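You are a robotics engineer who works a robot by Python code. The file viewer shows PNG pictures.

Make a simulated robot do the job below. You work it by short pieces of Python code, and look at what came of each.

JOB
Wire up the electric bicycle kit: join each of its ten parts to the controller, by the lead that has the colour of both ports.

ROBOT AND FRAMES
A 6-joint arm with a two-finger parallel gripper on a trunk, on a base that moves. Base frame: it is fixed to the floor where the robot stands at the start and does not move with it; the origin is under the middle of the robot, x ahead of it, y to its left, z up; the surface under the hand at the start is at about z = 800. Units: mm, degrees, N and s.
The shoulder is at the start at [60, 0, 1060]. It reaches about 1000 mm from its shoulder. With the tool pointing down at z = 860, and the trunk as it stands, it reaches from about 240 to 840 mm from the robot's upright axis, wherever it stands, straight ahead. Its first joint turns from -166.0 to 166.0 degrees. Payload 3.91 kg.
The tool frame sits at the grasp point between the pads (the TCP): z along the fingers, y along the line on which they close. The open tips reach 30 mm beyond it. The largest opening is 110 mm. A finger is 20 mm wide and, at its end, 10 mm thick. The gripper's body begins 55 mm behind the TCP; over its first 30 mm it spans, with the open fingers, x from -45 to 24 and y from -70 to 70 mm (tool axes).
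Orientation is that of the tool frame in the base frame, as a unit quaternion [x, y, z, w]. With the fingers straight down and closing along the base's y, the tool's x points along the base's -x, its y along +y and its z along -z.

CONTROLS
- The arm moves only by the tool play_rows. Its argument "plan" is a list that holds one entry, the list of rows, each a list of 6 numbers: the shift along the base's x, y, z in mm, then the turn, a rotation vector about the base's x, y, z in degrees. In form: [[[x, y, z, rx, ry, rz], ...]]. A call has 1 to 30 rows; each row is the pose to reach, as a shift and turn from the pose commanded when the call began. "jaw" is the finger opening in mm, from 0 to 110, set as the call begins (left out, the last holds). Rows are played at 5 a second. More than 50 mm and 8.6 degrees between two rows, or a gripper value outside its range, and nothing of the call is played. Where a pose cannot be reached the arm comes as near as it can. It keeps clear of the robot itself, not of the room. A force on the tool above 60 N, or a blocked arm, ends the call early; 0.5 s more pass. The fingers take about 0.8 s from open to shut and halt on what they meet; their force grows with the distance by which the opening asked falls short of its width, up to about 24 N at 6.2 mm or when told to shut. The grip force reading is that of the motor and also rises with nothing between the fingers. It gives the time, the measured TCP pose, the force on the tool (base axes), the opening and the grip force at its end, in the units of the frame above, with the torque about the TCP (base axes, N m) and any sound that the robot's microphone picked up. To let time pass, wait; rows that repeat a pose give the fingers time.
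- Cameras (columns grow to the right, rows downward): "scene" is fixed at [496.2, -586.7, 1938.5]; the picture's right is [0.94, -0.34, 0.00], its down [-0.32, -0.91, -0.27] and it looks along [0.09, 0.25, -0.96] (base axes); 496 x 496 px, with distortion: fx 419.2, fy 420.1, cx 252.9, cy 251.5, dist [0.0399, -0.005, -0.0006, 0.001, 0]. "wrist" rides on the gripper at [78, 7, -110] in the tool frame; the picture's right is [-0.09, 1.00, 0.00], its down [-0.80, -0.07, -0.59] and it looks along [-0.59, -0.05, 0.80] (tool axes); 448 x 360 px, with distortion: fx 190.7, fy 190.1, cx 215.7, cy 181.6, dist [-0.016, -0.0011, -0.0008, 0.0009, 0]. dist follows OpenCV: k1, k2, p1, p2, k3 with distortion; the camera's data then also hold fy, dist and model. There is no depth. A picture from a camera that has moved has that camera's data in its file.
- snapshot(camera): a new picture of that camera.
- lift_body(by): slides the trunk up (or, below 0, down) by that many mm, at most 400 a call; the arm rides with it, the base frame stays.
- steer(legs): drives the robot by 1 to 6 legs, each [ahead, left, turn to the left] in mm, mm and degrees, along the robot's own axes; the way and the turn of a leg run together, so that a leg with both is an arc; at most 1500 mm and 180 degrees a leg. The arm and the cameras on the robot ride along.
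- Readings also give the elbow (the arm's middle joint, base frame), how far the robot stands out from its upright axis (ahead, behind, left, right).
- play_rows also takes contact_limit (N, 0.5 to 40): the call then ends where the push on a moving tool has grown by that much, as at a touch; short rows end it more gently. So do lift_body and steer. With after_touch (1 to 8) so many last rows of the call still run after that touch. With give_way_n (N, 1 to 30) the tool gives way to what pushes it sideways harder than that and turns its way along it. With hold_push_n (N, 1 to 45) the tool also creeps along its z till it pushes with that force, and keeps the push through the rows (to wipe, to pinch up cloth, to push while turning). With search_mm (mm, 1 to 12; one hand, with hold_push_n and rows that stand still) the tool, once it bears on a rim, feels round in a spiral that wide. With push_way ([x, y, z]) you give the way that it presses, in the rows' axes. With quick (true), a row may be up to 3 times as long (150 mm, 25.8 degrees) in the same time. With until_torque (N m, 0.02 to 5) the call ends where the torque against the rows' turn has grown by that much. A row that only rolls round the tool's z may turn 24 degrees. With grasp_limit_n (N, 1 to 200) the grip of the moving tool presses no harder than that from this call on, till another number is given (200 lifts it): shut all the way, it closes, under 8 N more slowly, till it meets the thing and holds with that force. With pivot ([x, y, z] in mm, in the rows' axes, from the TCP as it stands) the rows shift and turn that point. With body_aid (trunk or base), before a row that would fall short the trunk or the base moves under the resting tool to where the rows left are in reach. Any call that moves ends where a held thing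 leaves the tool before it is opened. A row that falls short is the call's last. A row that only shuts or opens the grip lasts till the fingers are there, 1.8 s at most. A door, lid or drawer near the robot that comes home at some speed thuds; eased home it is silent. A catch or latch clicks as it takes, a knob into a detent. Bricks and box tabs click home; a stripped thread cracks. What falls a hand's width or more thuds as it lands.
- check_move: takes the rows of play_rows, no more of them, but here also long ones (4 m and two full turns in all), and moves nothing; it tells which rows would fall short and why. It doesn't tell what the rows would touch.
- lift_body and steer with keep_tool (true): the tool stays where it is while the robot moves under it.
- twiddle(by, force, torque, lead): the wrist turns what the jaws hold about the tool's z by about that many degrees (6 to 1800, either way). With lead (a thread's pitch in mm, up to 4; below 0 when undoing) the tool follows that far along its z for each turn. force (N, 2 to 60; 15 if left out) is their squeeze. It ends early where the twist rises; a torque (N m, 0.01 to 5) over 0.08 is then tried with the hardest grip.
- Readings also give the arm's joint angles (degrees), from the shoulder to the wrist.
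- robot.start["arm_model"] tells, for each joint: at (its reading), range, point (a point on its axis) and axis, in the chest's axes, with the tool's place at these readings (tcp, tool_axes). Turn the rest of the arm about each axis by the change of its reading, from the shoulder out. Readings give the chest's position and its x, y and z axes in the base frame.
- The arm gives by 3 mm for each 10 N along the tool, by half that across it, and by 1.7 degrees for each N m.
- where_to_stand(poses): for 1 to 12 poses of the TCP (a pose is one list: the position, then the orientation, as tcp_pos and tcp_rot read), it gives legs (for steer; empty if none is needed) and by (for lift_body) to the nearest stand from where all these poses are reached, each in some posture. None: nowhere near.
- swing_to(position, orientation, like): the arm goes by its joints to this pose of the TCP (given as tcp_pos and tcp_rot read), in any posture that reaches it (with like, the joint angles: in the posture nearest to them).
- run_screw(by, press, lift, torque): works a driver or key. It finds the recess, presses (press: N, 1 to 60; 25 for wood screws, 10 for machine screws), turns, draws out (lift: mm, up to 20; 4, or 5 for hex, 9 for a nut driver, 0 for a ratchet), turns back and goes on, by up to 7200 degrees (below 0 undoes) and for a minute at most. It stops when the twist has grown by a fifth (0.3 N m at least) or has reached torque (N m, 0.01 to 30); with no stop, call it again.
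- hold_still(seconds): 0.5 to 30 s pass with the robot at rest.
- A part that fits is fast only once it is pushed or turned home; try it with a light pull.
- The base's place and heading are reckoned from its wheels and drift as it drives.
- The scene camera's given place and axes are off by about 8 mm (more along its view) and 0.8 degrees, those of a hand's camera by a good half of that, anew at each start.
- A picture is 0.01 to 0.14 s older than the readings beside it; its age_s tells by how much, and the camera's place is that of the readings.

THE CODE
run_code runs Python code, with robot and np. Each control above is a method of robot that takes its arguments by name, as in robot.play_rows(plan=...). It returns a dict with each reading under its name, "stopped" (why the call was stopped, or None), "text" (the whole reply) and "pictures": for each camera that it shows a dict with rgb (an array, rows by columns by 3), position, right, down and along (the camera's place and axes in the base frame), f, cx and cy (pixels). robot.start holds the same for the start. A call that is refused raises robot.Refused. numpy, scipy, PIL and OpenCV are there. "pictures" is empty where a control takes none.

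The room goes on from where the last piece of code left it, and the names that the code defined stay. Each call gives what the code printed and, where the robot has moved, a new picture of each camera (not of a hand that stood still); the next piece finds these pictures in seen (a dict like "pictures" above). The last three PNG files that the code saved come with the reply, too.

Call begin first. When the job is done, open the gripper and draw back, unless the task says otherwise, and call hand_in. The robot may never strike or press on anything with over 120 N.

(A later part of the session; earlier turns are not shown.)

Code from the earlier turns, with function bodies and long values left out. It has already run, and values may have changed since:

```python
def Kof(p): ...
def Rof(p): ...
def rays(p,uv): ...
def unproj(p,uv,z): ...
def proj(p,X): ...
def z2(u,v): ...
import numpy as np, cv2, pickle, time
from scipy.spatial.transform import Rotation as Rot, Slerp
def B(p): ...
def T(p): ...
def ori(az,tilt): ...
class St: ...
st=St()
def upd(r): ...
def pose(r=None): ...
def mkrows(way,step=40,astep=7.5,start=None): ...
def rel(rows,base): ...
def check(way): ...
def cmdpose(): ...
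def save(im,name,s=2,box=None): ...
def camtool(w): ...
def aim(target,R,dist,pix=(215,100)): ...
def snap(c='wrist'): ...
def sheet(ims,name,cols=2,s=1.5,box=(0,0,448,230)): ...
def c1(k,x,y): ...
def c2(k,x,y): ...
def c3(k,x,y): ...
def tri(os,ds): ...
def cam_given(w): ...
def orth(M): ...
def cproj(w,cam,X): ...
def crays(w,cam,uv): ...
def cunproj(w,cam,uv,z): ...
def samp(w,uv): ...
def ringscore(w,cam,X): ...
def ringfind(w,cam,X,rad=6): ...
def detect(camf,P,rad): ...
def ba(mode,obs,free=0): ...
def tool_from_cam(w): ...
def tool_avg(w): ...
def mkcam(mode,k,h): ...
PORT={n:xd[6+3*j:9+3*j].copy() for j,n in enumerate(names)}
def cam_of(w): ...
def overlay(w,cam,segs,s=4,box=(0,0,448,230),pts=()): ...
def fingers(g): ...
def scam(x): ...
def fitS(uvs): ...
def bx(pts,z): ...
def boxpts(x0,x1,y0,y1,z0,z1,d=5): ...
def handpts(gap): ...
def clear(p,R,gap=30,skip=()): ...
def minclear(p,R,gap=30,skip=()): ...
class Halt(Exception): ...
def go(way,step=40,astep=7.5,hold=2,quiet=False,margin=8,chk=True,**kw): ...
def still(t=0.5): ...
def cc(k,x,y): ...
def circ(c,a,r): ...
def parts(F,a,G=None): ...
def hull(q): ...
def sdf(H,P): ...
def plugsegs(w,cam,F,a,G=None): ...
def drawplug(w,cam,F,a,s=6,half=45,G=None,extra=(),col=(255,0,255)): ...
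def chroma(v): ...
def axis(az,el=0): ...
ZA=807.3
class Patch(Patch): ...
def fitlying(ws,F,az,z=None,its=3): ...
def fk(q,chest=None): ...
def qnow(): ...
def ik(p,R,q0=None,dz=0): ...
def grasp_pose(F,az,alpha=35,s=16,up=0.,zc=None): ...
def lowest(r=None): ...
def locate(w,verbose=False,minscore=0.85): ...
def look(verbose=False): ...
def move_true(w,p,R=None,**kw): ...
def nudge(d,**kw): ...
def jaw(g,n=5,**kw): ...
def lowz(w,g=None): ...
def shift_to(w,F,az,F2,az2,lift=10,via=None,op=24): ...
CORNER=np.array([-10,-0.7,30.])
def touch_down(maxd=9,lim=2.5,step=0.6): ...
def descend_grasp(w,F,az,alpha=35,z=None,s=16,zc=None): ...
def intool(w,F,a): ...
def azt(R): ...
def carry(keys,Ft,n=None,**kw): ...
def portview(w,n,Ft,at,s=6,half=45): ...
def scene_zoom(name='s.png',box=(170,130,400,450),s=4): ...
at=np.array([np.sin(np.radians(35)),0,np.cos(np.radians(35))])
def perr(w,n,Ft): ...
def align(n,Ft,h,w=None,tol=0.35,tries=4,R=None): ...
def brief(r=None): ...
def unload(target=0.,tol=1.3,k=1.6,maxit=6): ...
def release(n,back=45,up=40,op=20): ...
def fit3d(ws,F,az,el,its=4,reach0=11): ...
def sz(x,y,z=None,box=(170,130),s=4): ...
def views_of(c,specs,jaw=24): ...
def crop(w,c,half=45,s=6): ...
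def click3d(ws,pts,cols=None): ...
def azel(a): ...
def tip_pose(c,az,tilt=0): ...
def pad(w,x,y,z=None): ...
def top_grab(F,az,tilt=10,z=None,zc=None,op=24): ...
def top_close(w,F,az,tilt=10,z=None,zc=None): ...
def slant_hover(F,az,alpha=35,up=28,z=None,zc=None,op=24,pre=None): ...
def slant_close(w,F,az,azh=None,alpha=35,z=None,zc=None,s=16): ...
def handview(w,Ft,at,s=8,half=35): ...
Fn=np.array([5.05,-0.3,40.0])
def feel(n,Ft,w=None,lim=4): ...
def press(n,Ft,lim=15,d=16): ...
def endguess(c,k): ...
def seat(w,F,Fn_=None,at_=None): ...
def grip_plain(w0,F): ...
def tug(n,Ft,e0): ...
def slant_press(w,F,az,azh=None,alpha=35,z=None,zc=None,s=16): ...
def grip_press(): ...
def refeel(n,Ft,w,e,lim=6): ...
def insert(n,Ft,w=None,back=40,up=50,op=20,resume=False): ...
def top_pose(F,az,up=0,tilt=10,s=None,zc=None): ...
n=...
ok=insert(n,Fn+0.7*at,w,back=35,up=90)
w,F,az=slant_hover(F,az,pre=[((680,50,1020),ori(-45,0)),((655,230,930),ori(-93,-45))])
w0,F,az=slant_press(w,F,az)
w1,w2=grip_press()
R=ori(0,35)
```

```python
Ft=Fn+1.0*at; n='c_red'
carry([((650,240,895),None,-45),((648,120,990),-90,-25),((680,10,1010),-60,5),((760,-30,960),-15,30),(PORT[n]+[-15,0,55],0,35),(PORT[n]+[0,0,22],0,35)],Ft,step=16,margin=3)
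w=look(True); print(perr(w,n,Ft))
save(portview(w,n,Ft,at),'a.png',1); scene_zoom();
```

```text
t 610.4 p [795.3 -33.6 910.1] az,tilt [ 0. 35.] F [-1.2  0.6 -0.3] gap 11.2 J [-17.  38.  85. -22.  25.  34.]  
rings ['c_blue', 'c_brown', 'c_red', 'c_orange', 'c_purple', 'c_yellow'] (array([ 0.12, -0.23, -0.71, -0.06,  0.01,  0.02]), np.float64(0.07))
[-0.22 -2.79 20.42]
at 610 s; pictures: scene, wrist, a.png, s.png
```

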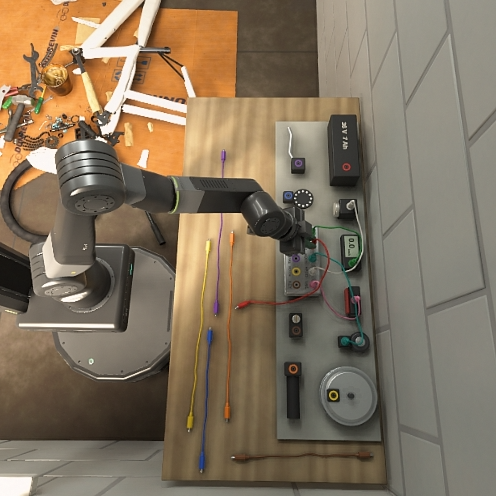

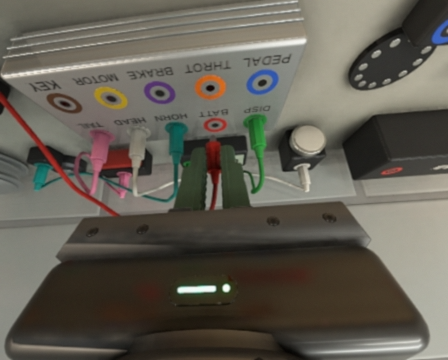

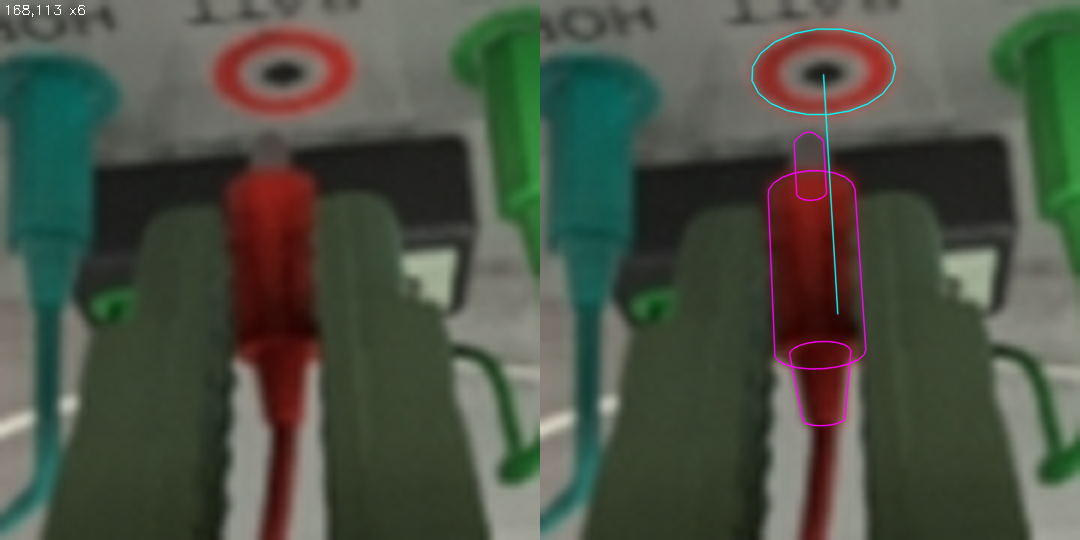

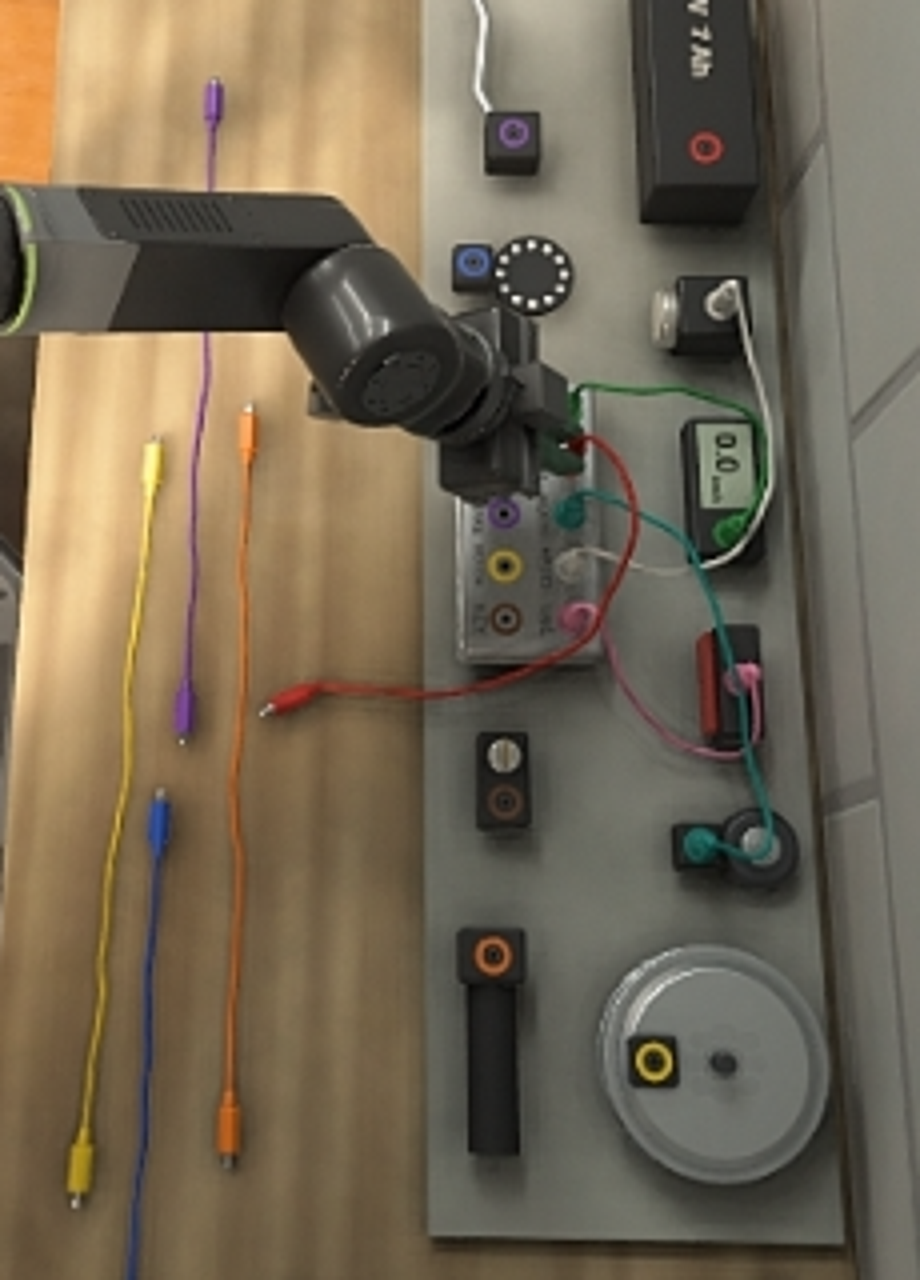

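```python
ok=insert(n,Ft,w,op=18)
sc=scene_zoom()
```

```text
aligned [-0.06  0.26 11.93] 5 rings
t 614.9 p [795.5 -30.  897.3] az,tilt [ 0. 35.] F [-0.6 -1.3 -0.4] gap 11.2 J [-17.  39.  86. -24.  24.  36.] STOP 
felt [0.11 0.24 8.28] 5
t 618.4 p [795.3 -30.  895.6] az,tilt [ 0. 35.] F [-0.6 -1.1 -2.2] gap 11.2 J [-17.  39.  86. -25.  23.  37.] STOP 
refelt [0.19 0.19 6.03] 5
t 622.3 p [795.1 -30.1 889.8] az,tilt [ 0. 35.] F [-3.3 -1.2  1.6] gap 11.2 J [-17.  39.  86. -26.  22.  38.] STOP snap
pressed [0.12 0.15 0.15] 5 snap
pull stop True F [ 0.1 -0.6 -1.1] rose by 0.02 
t 628.3 p [772.1 -27.3 971.2] az,tilt [ 0. 35.] F [ 0.1  0.5 -0.5] gap 18.4 J [-18.  31.  84. -19.  33.  31.]  
c_red OK
at 628 s; pictures: scene, wrist, a.png, s.png
```

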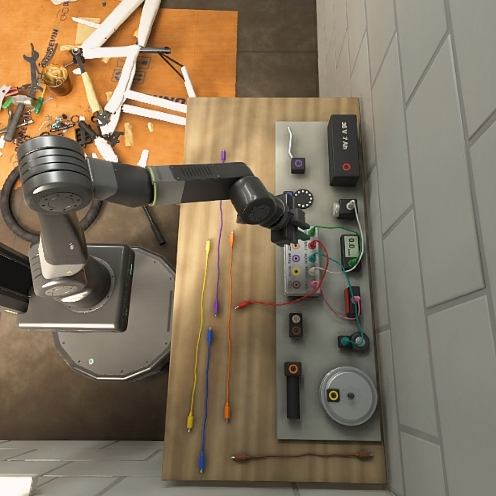

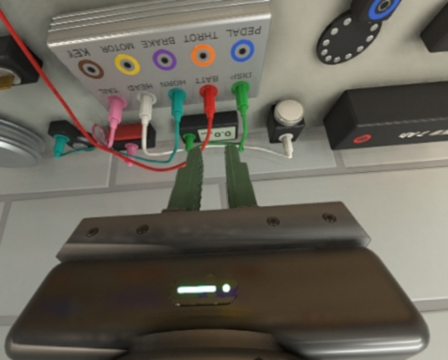

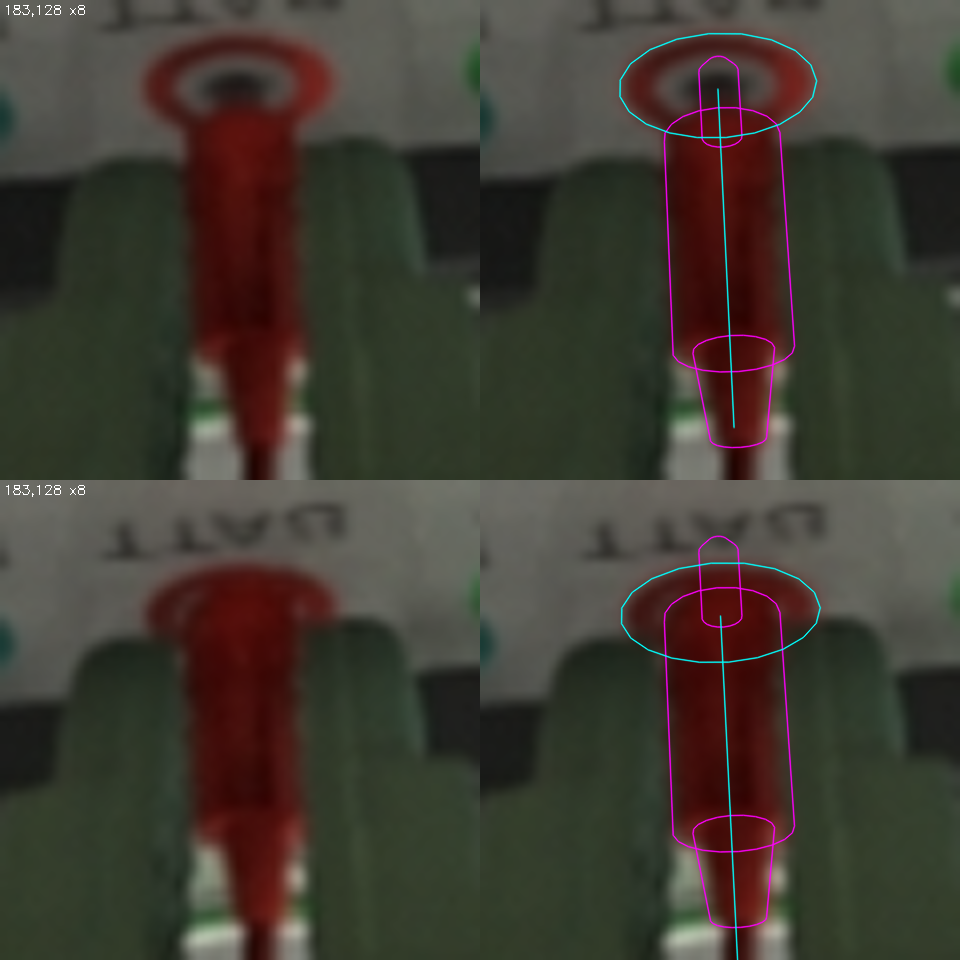

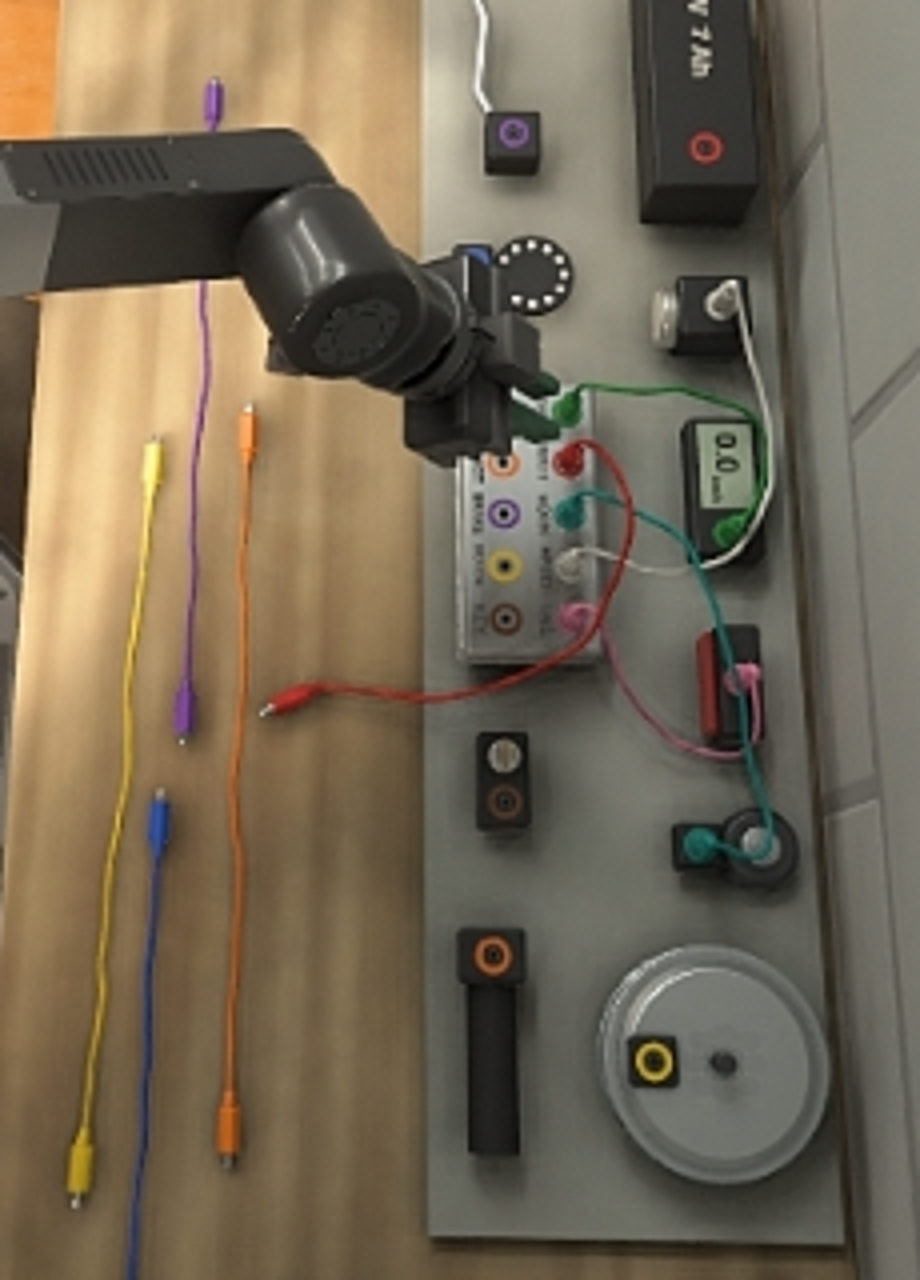

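```python
A,Bk=sz(271,708),sz(310,690); F=A; az=azel(A-Bk)[0]; print(F,az)
TS=13
go(((660,-110,1000),ori(10,10)),quiet=True)
w,F,az=top_grab(F,az)
save(drawplug(w,w['cam'],F,axis(az)),'b.png',1)
w,F,az=top_close(w,F,az)
F2=np.array([640,-140,ZA]); print(clear(*grasp_pose(F2,100,35),24))
shift_to(w,F,az%360,F2,92,lift=15)
w,F,az=slant_hover(F2,97)
sc=scene_zoom()
```

```text
[ 615.67 -193.    807.3 ] -154.17767999736282
top [ 617.78 -193.24  807.3 ] -153.7 0.077 {'fing': [('table', 1.0), ('board', 66.1), ('ctrl', 89.1)], 'body': [('ctrl', 57.9), ('keyb', 62.8), ('key', 67.8)]}
hit False 802.3 [ 617.93 -192.83  807.3 ] -154.2 (array([13.45, -0.43, 29.07]), array([0.98, 0.01, 0.17]))
t 638.6 p [ 633.8 -184.7  833.8] az,tilt [ 26. -10.] F [ 0.5  1.2 -0.4] gap 11.2 J [ -2.  39.  88.  -4.  62. -22.]  
{'fing': [('table', 0.8), ('board', 43.6), ('ctrl', 64.3)], 'body': [('board', 19.4), ('table', 22.6), ('keyb', 24.4)]}
hover [ 628.97 -140.02  807.3 ] 130.7 0.206 5 {'fing': [('table', 0.8), ('board', 35.0), ('ctrl', 39.4)], 'body': [('ctrl', -1.6), ('keyb', -0.9), ('key', 2.8)]}
t 649.3 p [ 643.2 -175.1  858.1] az,tilt [-83. -55.] F [ 0.1 -0.2 -0.8] gap 23.6 J [19. 48. 74. 47. 90. 50.]
at 649 s; pictures: scene, wrist, b.png, a.png, s.png
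```

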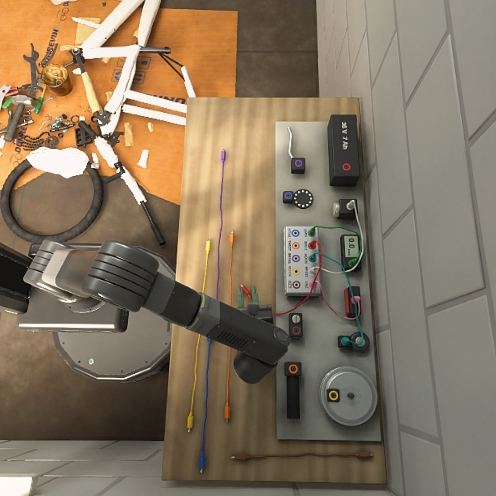

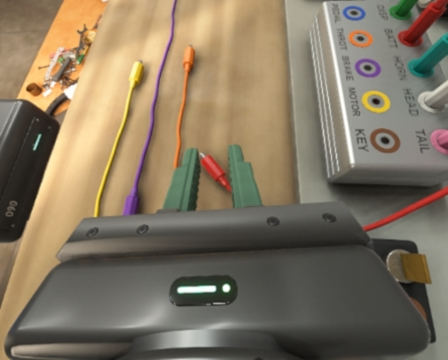

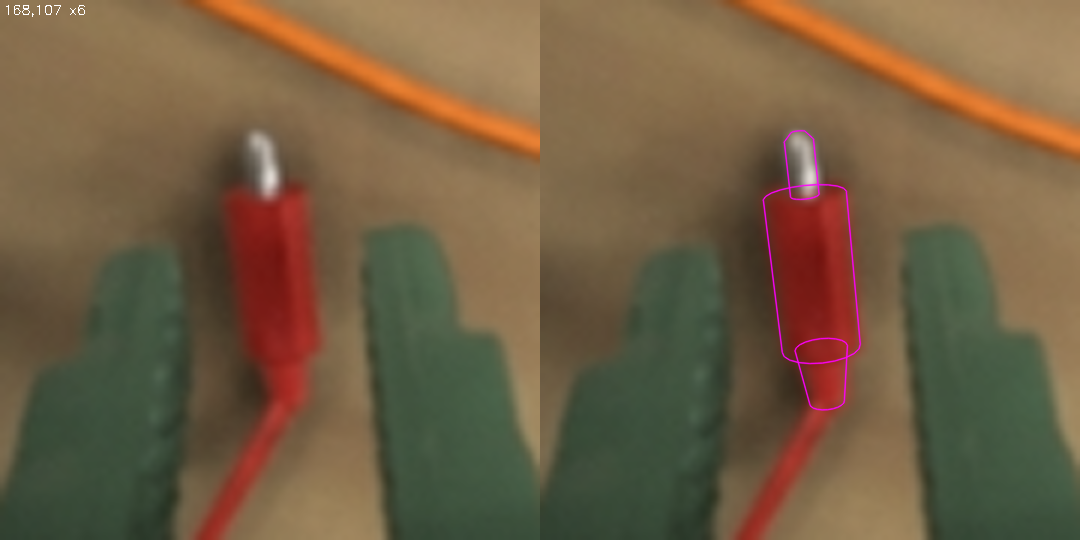

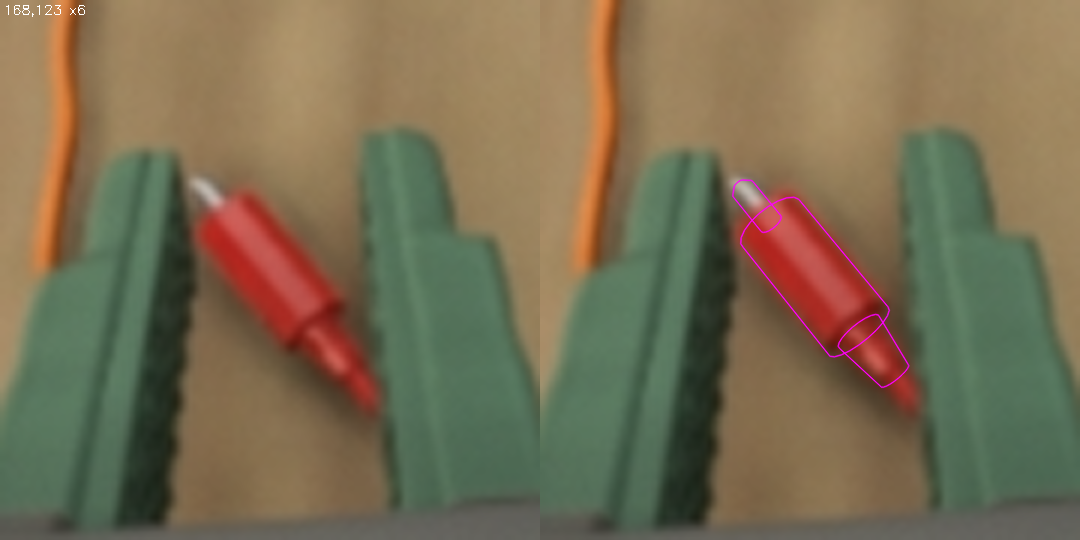

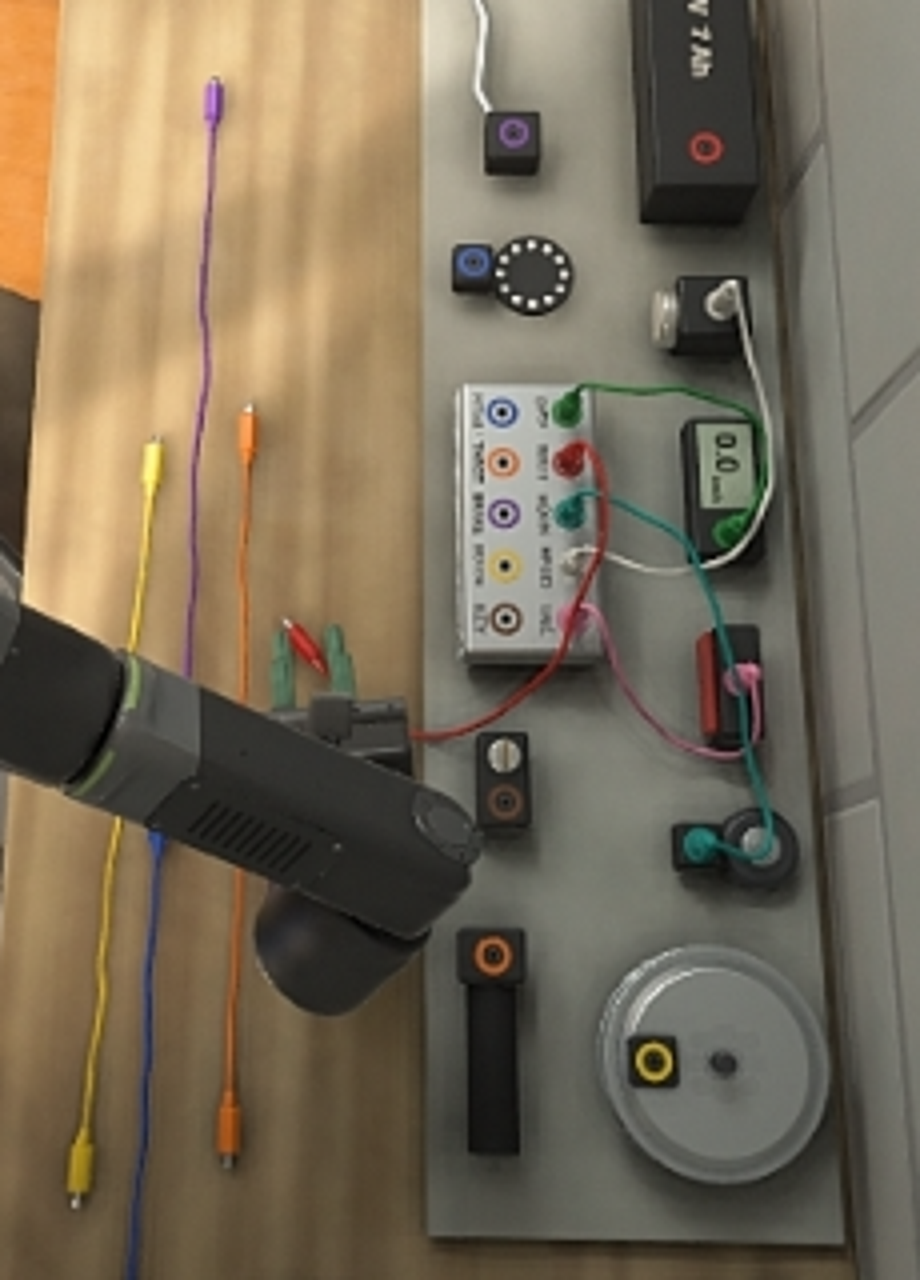

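```python
def place_caged(w,F,az,F2,az2,lift=12,via=None,cage=15.5):
    pt,Rt=w['tp']; pm,Rm=pose(); Rz=Rot.from_euler('z',az2-az,degrees=True).as_matrix()
    p2=np.array(F2,float)+Rz@(pt-F)+(pm-pt); R2=Rz@Rm
    go([(pm+[0,0,lift],Rm)]+(via or [])+[(p2+[0,0,lift],R2)],step=15,astep=6,margin=0,quiet=True)
    go((p2+[0,0,4],R2),step=4,margin=None,quiet=True)
    hit=touch_down(9); nudge([0,0,0.8],margin=None,chk=False,quiet=True)
    jaw(cage,5)
    p,R=pose(); a0,t0=azt(R); c0=p+R@CORNER; z0=c0[2]
    w=look(); Fq,aq,e=fitlying(w,F2,az2); s0=float((Fq-(w['tp'][0]+w['tp'][1]@CORNER))@axis(a0+180)); print('placed',hit,Fq,round(aq,1),'corner s',round(s0,1),'gap',st.last['finger_gap'])
    if not 8<s0<26: s0=16
    way=[]
    for s in np.linspace(0,1,13)[1:]:
        R=ori(a0,t0+(-55-t0)*s); c=c0+axis(a0+180)*(s0-16)*s+[0,0,min(1,s*4)*2.4]; way.append((c-R@CORNER,R))
    print(clear(*way[-1],cage))
    if clear(*way[-1],cage)['body'][0][1]<6: raise Halt('no room')
    go(way,margin=None,quiet=True)
    w=look(); print('low',lowz(w).round(1),'force',st.last['force']); return w
TS=7
w,F,az=top_grab(F,az)
w,F,az=top_close(w,F,az)
F2=np.array([640,-150,ZA])
w0=place_caged(w,F,az%360,F2,98)
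save(handview(w0,Fn,at,8,35),'a.png',1)
```

```text
top [ 627.19 -139.43  807.3 ] 131.9 0.071 {'fing': [('table', 1.0), ('board', 58.4), ('ctrl', 73.1)], 'body': [('ctrl', 42.0), ('board', 69.4), ('table', 79.7)]}
hit True 801.2 [ 627.07 -139.39  807.3 ] 132.0 (array([ 7.71, -0.62, 26.9 ]), array([ 0.99, -0.  ,  0.17]))
t 658.4 p [ 636.2 -147.9  832.3] az,tilt [-48. -10.] F [0.1 0.7 0.9] gap 11.5 J [-2. 38. 87.  8. 62. 45.]  
placed True [ 639.19 -148.67  807.3 ] 107.4 corner s 17.2 gap 15.3
{'fing': [('table', 3.1), ('board', 48.9), ('ctrl', 70.6)], 'body': [('board', 23.1), ('table', 24.9), ('keyb', 27.5)]}
low 804.5 force [0.7, 0.2, 1.9]
at 668 s; pictures: scene, wrist, a.png
```

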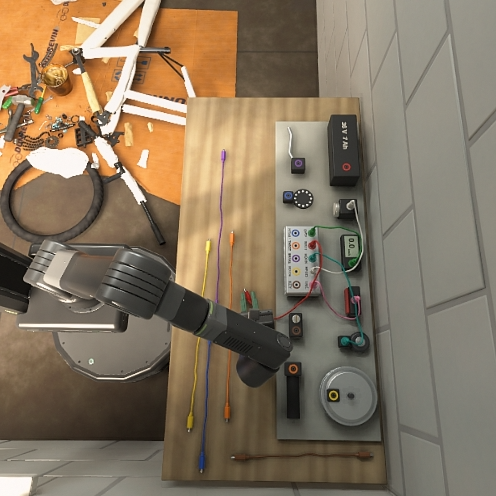

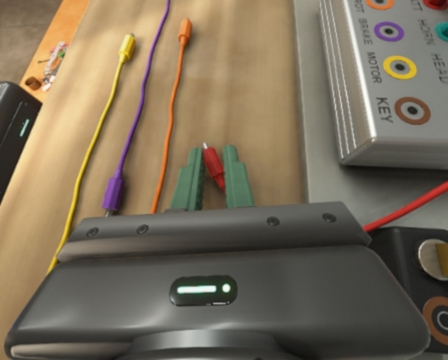

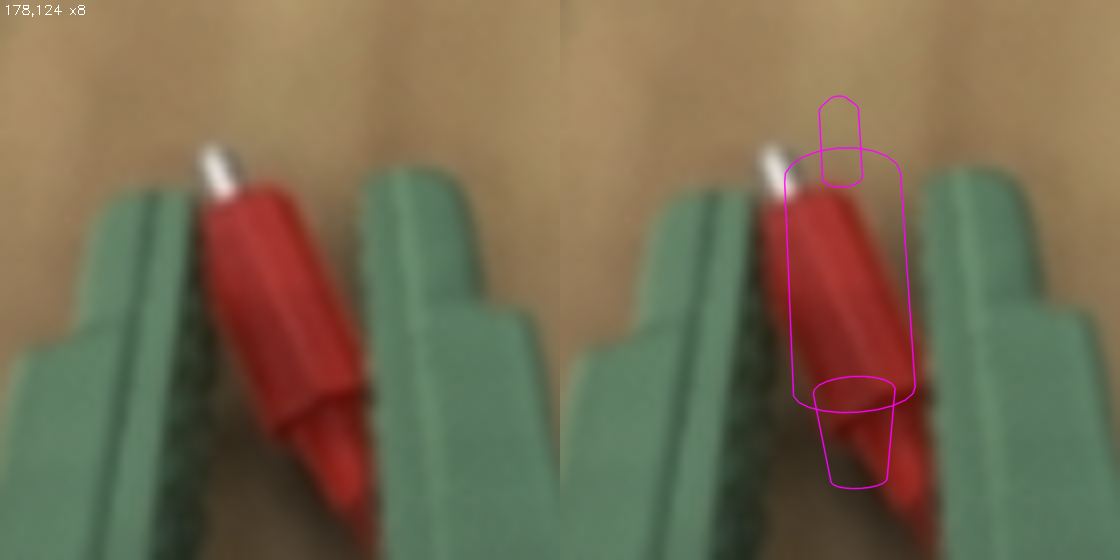

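```python
nudge(axis(98)*-1.5+[0,0,-2],margin=None,chk=False,quiet=True); w0=look(); print(lowz(w0))
w1,w2=grip_press()
sheet([handview(x,Fn,at,6,35) for x in (w0,w1,w2)],'a.png',1,1,None)
```

```text
802.9286533813267
light gap 12.4 hit True 799.7
t 675.7 p [ 646.8 -184.9  824.6] az,tilt [-82. -55.] F [ 0.3 -1.4  3.2] gap 11.6 J [20. 52. 73. 46. 89. 47.]
at 677 s; pictures: scene, wrist, a.png
```

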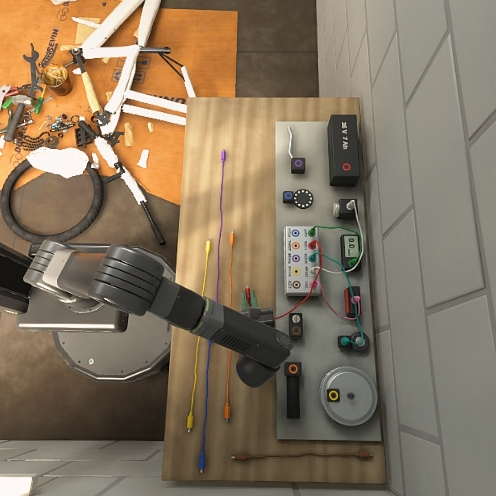

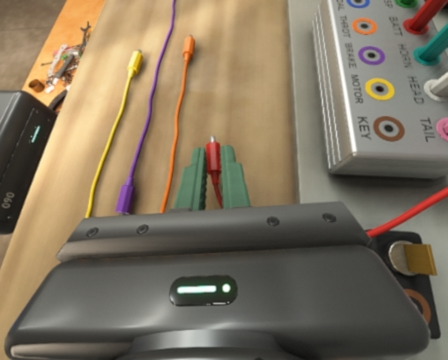

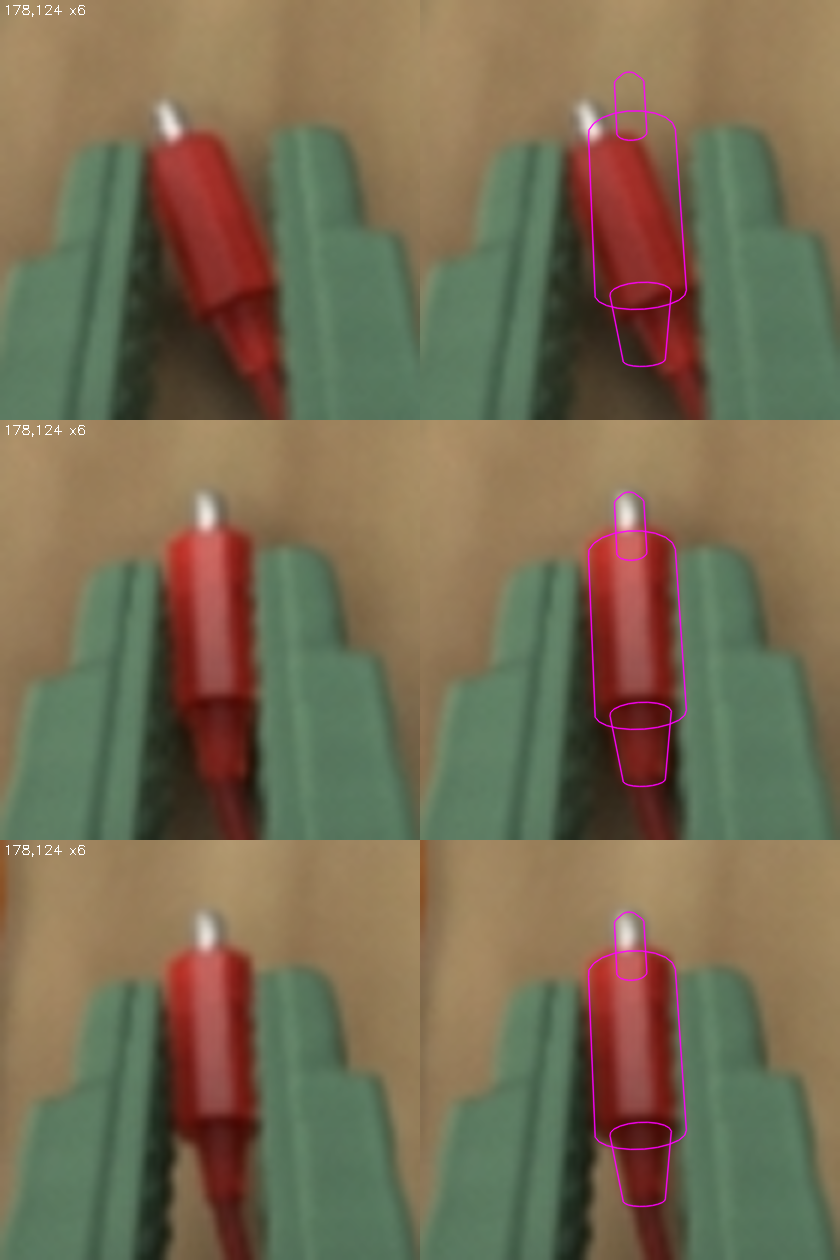

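```python
Ft=Fn+0.3*at; n='p_red'
carry([((645,-140,900),None,-45),((710,-100,1050),-60,0),((800,-40,1150),-25,25),((890,30,1120),-15,35),((915,130,1030),-15,35),(PORT[n]+[0,-10,70],-15,35),(PORT[n]+[0,0,22],-15,35)],Ft)
w=look(True); print(perr(w,n,Ft))
save(portview(w,n,Ft,at),'a.png',1); scene_zoom(box=(170,100,400,420));
```

```text
t 687.0 p [892.8 197.7 933.2] az,tilt [-15.  35.] F [ 0.7 -0.4  0.3] gap 11.6 J [-35.  60.  40. -30.  59.  60.]  
rings [] 
[-0.87 -1.2  20.57]
at 687 s; pictures: scene, wrist, a.png, s.png
```

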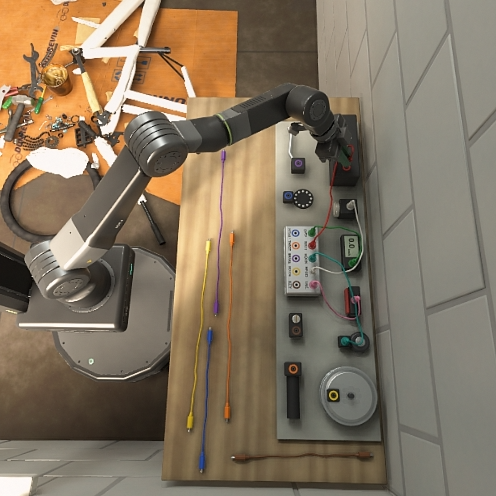

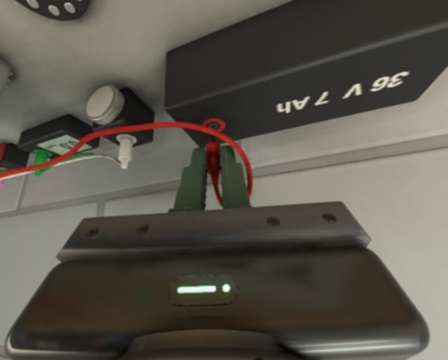

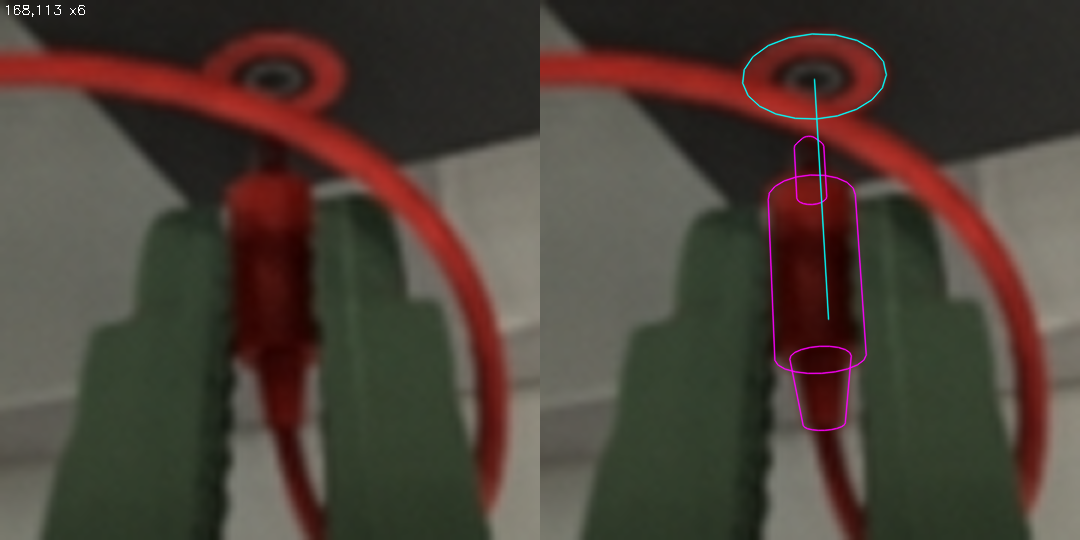

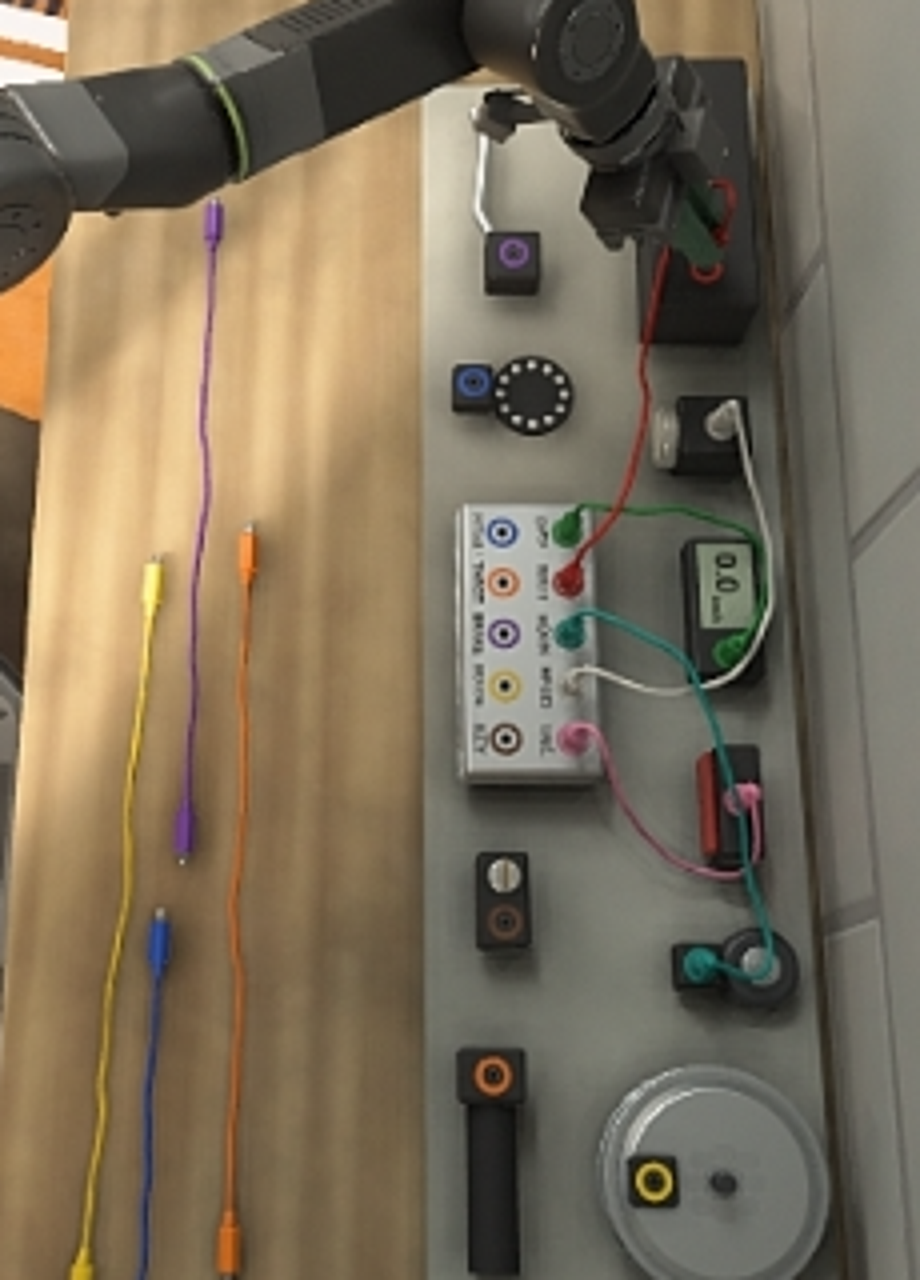

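```python
ok=insert(n,Ft,w,back=60,up=50)
w=look(); save(w,'b.png',3,(0,0,448,230))
sc=scene_zoom(box=(170,100,400,420))
```

```text
aligned [ 0.5   0.2  14.79] 0 rings
t 693.1 p [894.3 199.7 921.3] az,tilt [-15.  35.] F [-0.3 -2.6  1.1] gap 11.6 J [-35.  61.  40. -31.  59.  61.] STOP 
felt [0.09 0.29 9.09] 0
t 696.8 p [894.5 198.9 919.3] az,tilt [-15.  35.] F [0.1 0.  1.9] gap 11.6 J [-35.  61.  41. -31.  58.  61.] STOP 
refelt [0.39 0.05 6.56] 0
t 701.0 p [892.2 198.7 913.2] az,tilt [-15.  36.] F [-3.6 -0.3  4.1] gap 11.6 J [-35.  61.  41. -32.  57.  62.] STOP snap
pressed [-1.12  0.32  0.84] 0 snap
pull stop True F [ 0.2  0.6 -0.6] rose by 0.41 
t 708.2 p [ 862.9  207.3 1013.6] az,tilt [-15.  35.] F [0.8 0.5 0.1] gap 20.4 J [-37.  54.  38. -30.  67.  58.]  
p_red OK
at 708 s; pictures: scene, wrist, a.png, b.png, s.png
```

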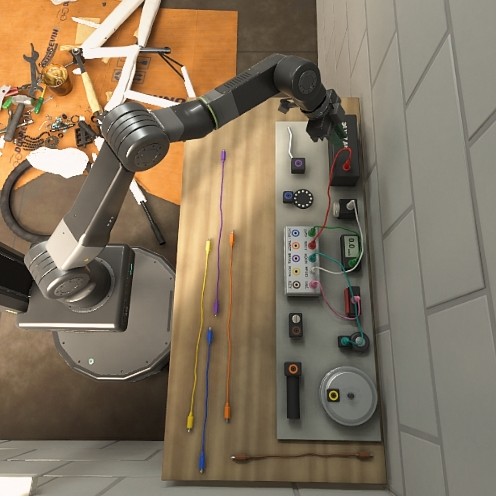

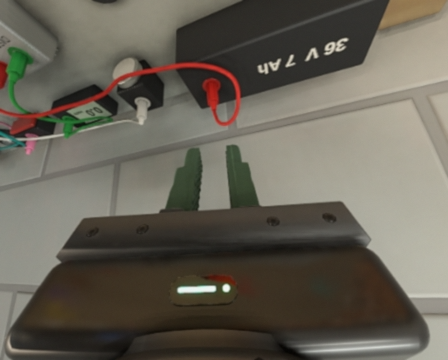

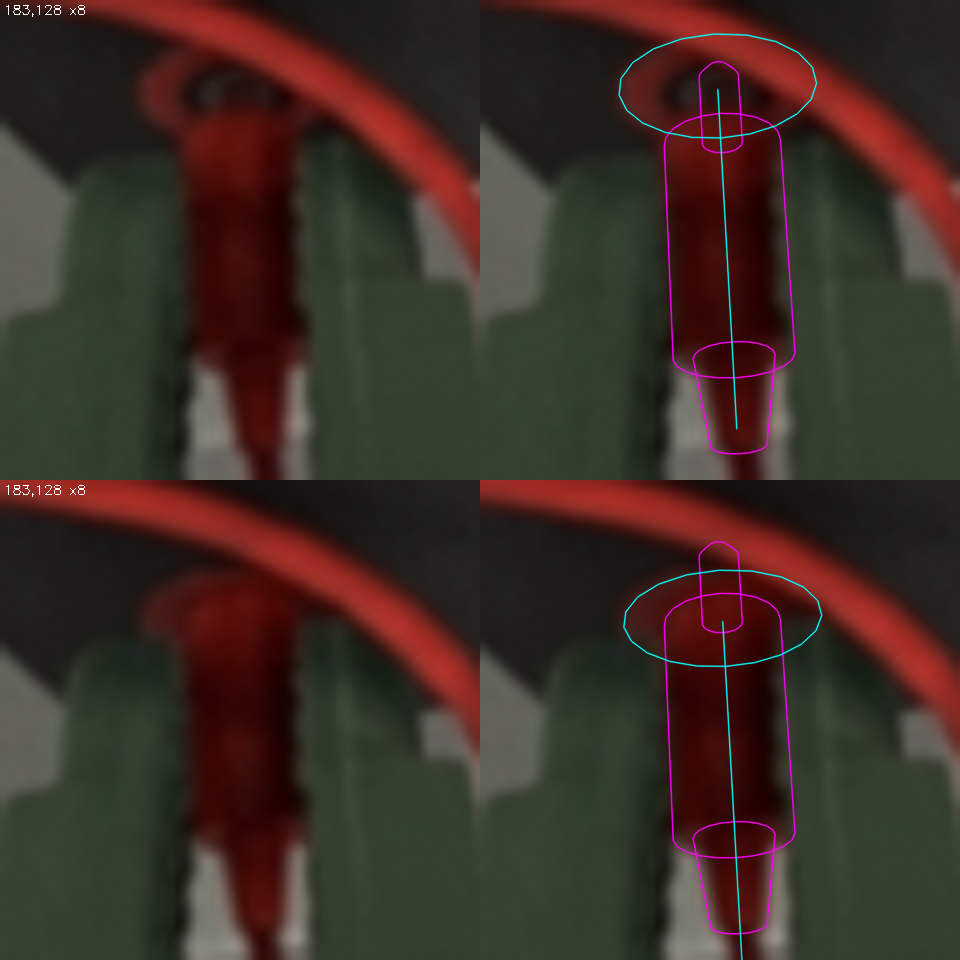

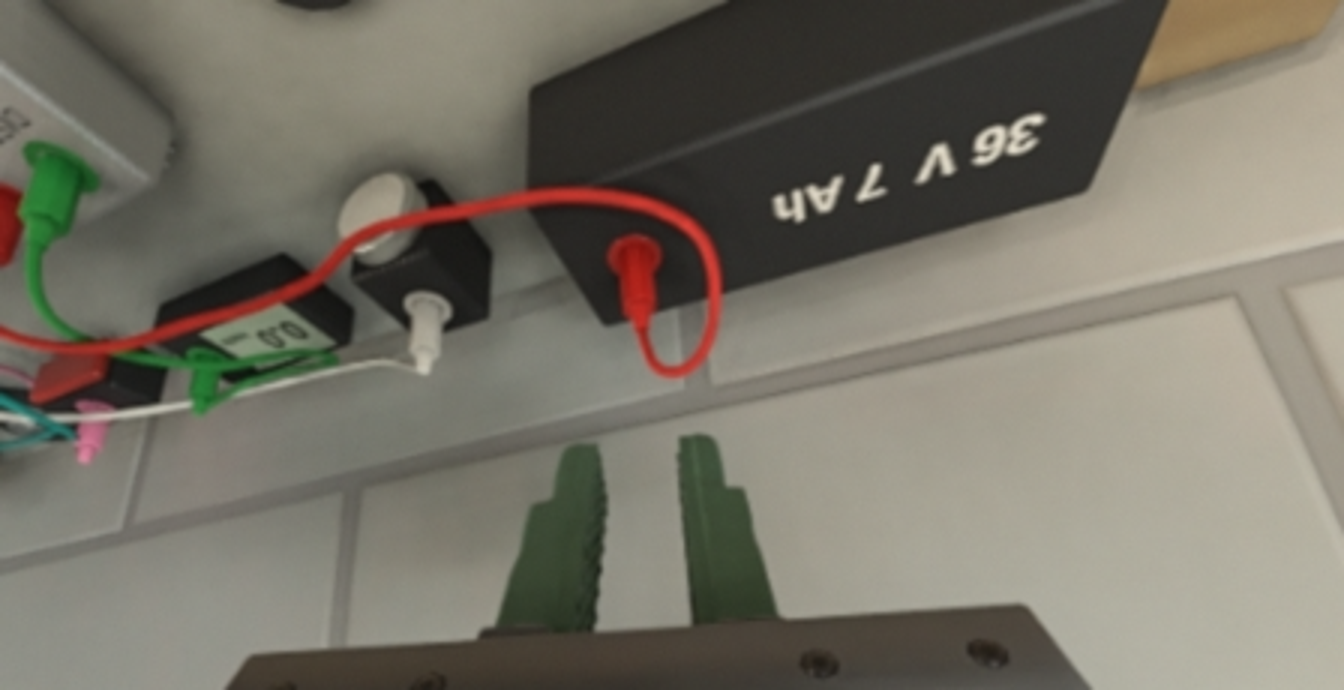

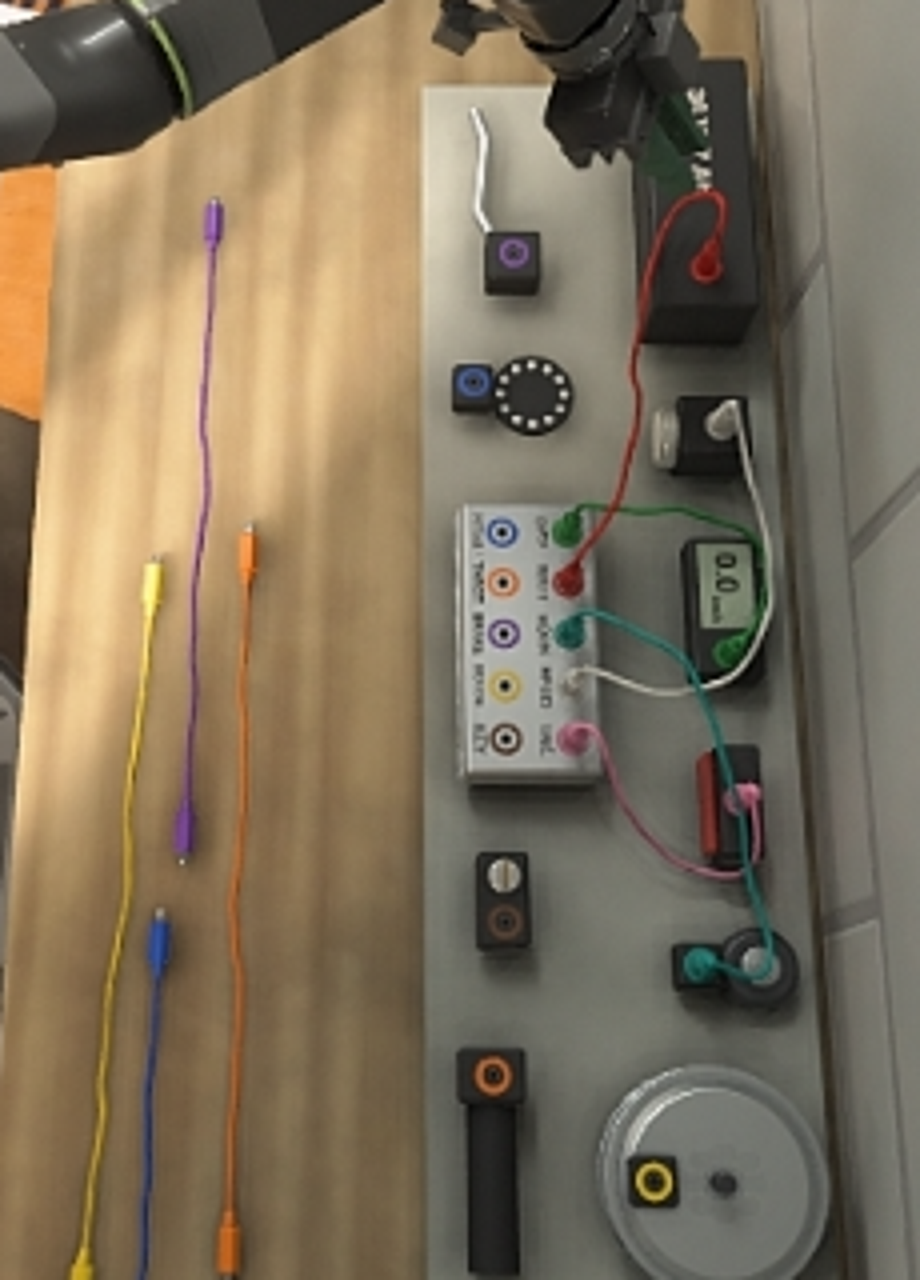

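```python
F,az=endguess('brown',0); print(F,az)
go([((720,100,1050),ori(0,15)),((680,-200,1000),ori(0,10))],quiet=True)
wk=[]
for p,R in [((745,-250,925),ori(0,10)),((760,-275,935),ori(70,5))]:
    go((p,R),quiet=True); wk.append(look())
ww=[]
for p,R in [((660,-420,960),ori(-70,15)),((620,-500,900),ori(-90,15)),((660,-500,870),ori(-10,0))]:
    go((p,R),quiet=True); ww.append(look())
sheet([crop(w,PORT['p_brown']+[0,15,10],45,6) for w in wk],'a.png',2,1,None)
sheet(ww,'b.png',2,1.6)
```

```text
[ 619.61 -559.92  807.3 ] -177.73278175893046
at 725 s; pictures: scene, wrist, a.png, b.png
```

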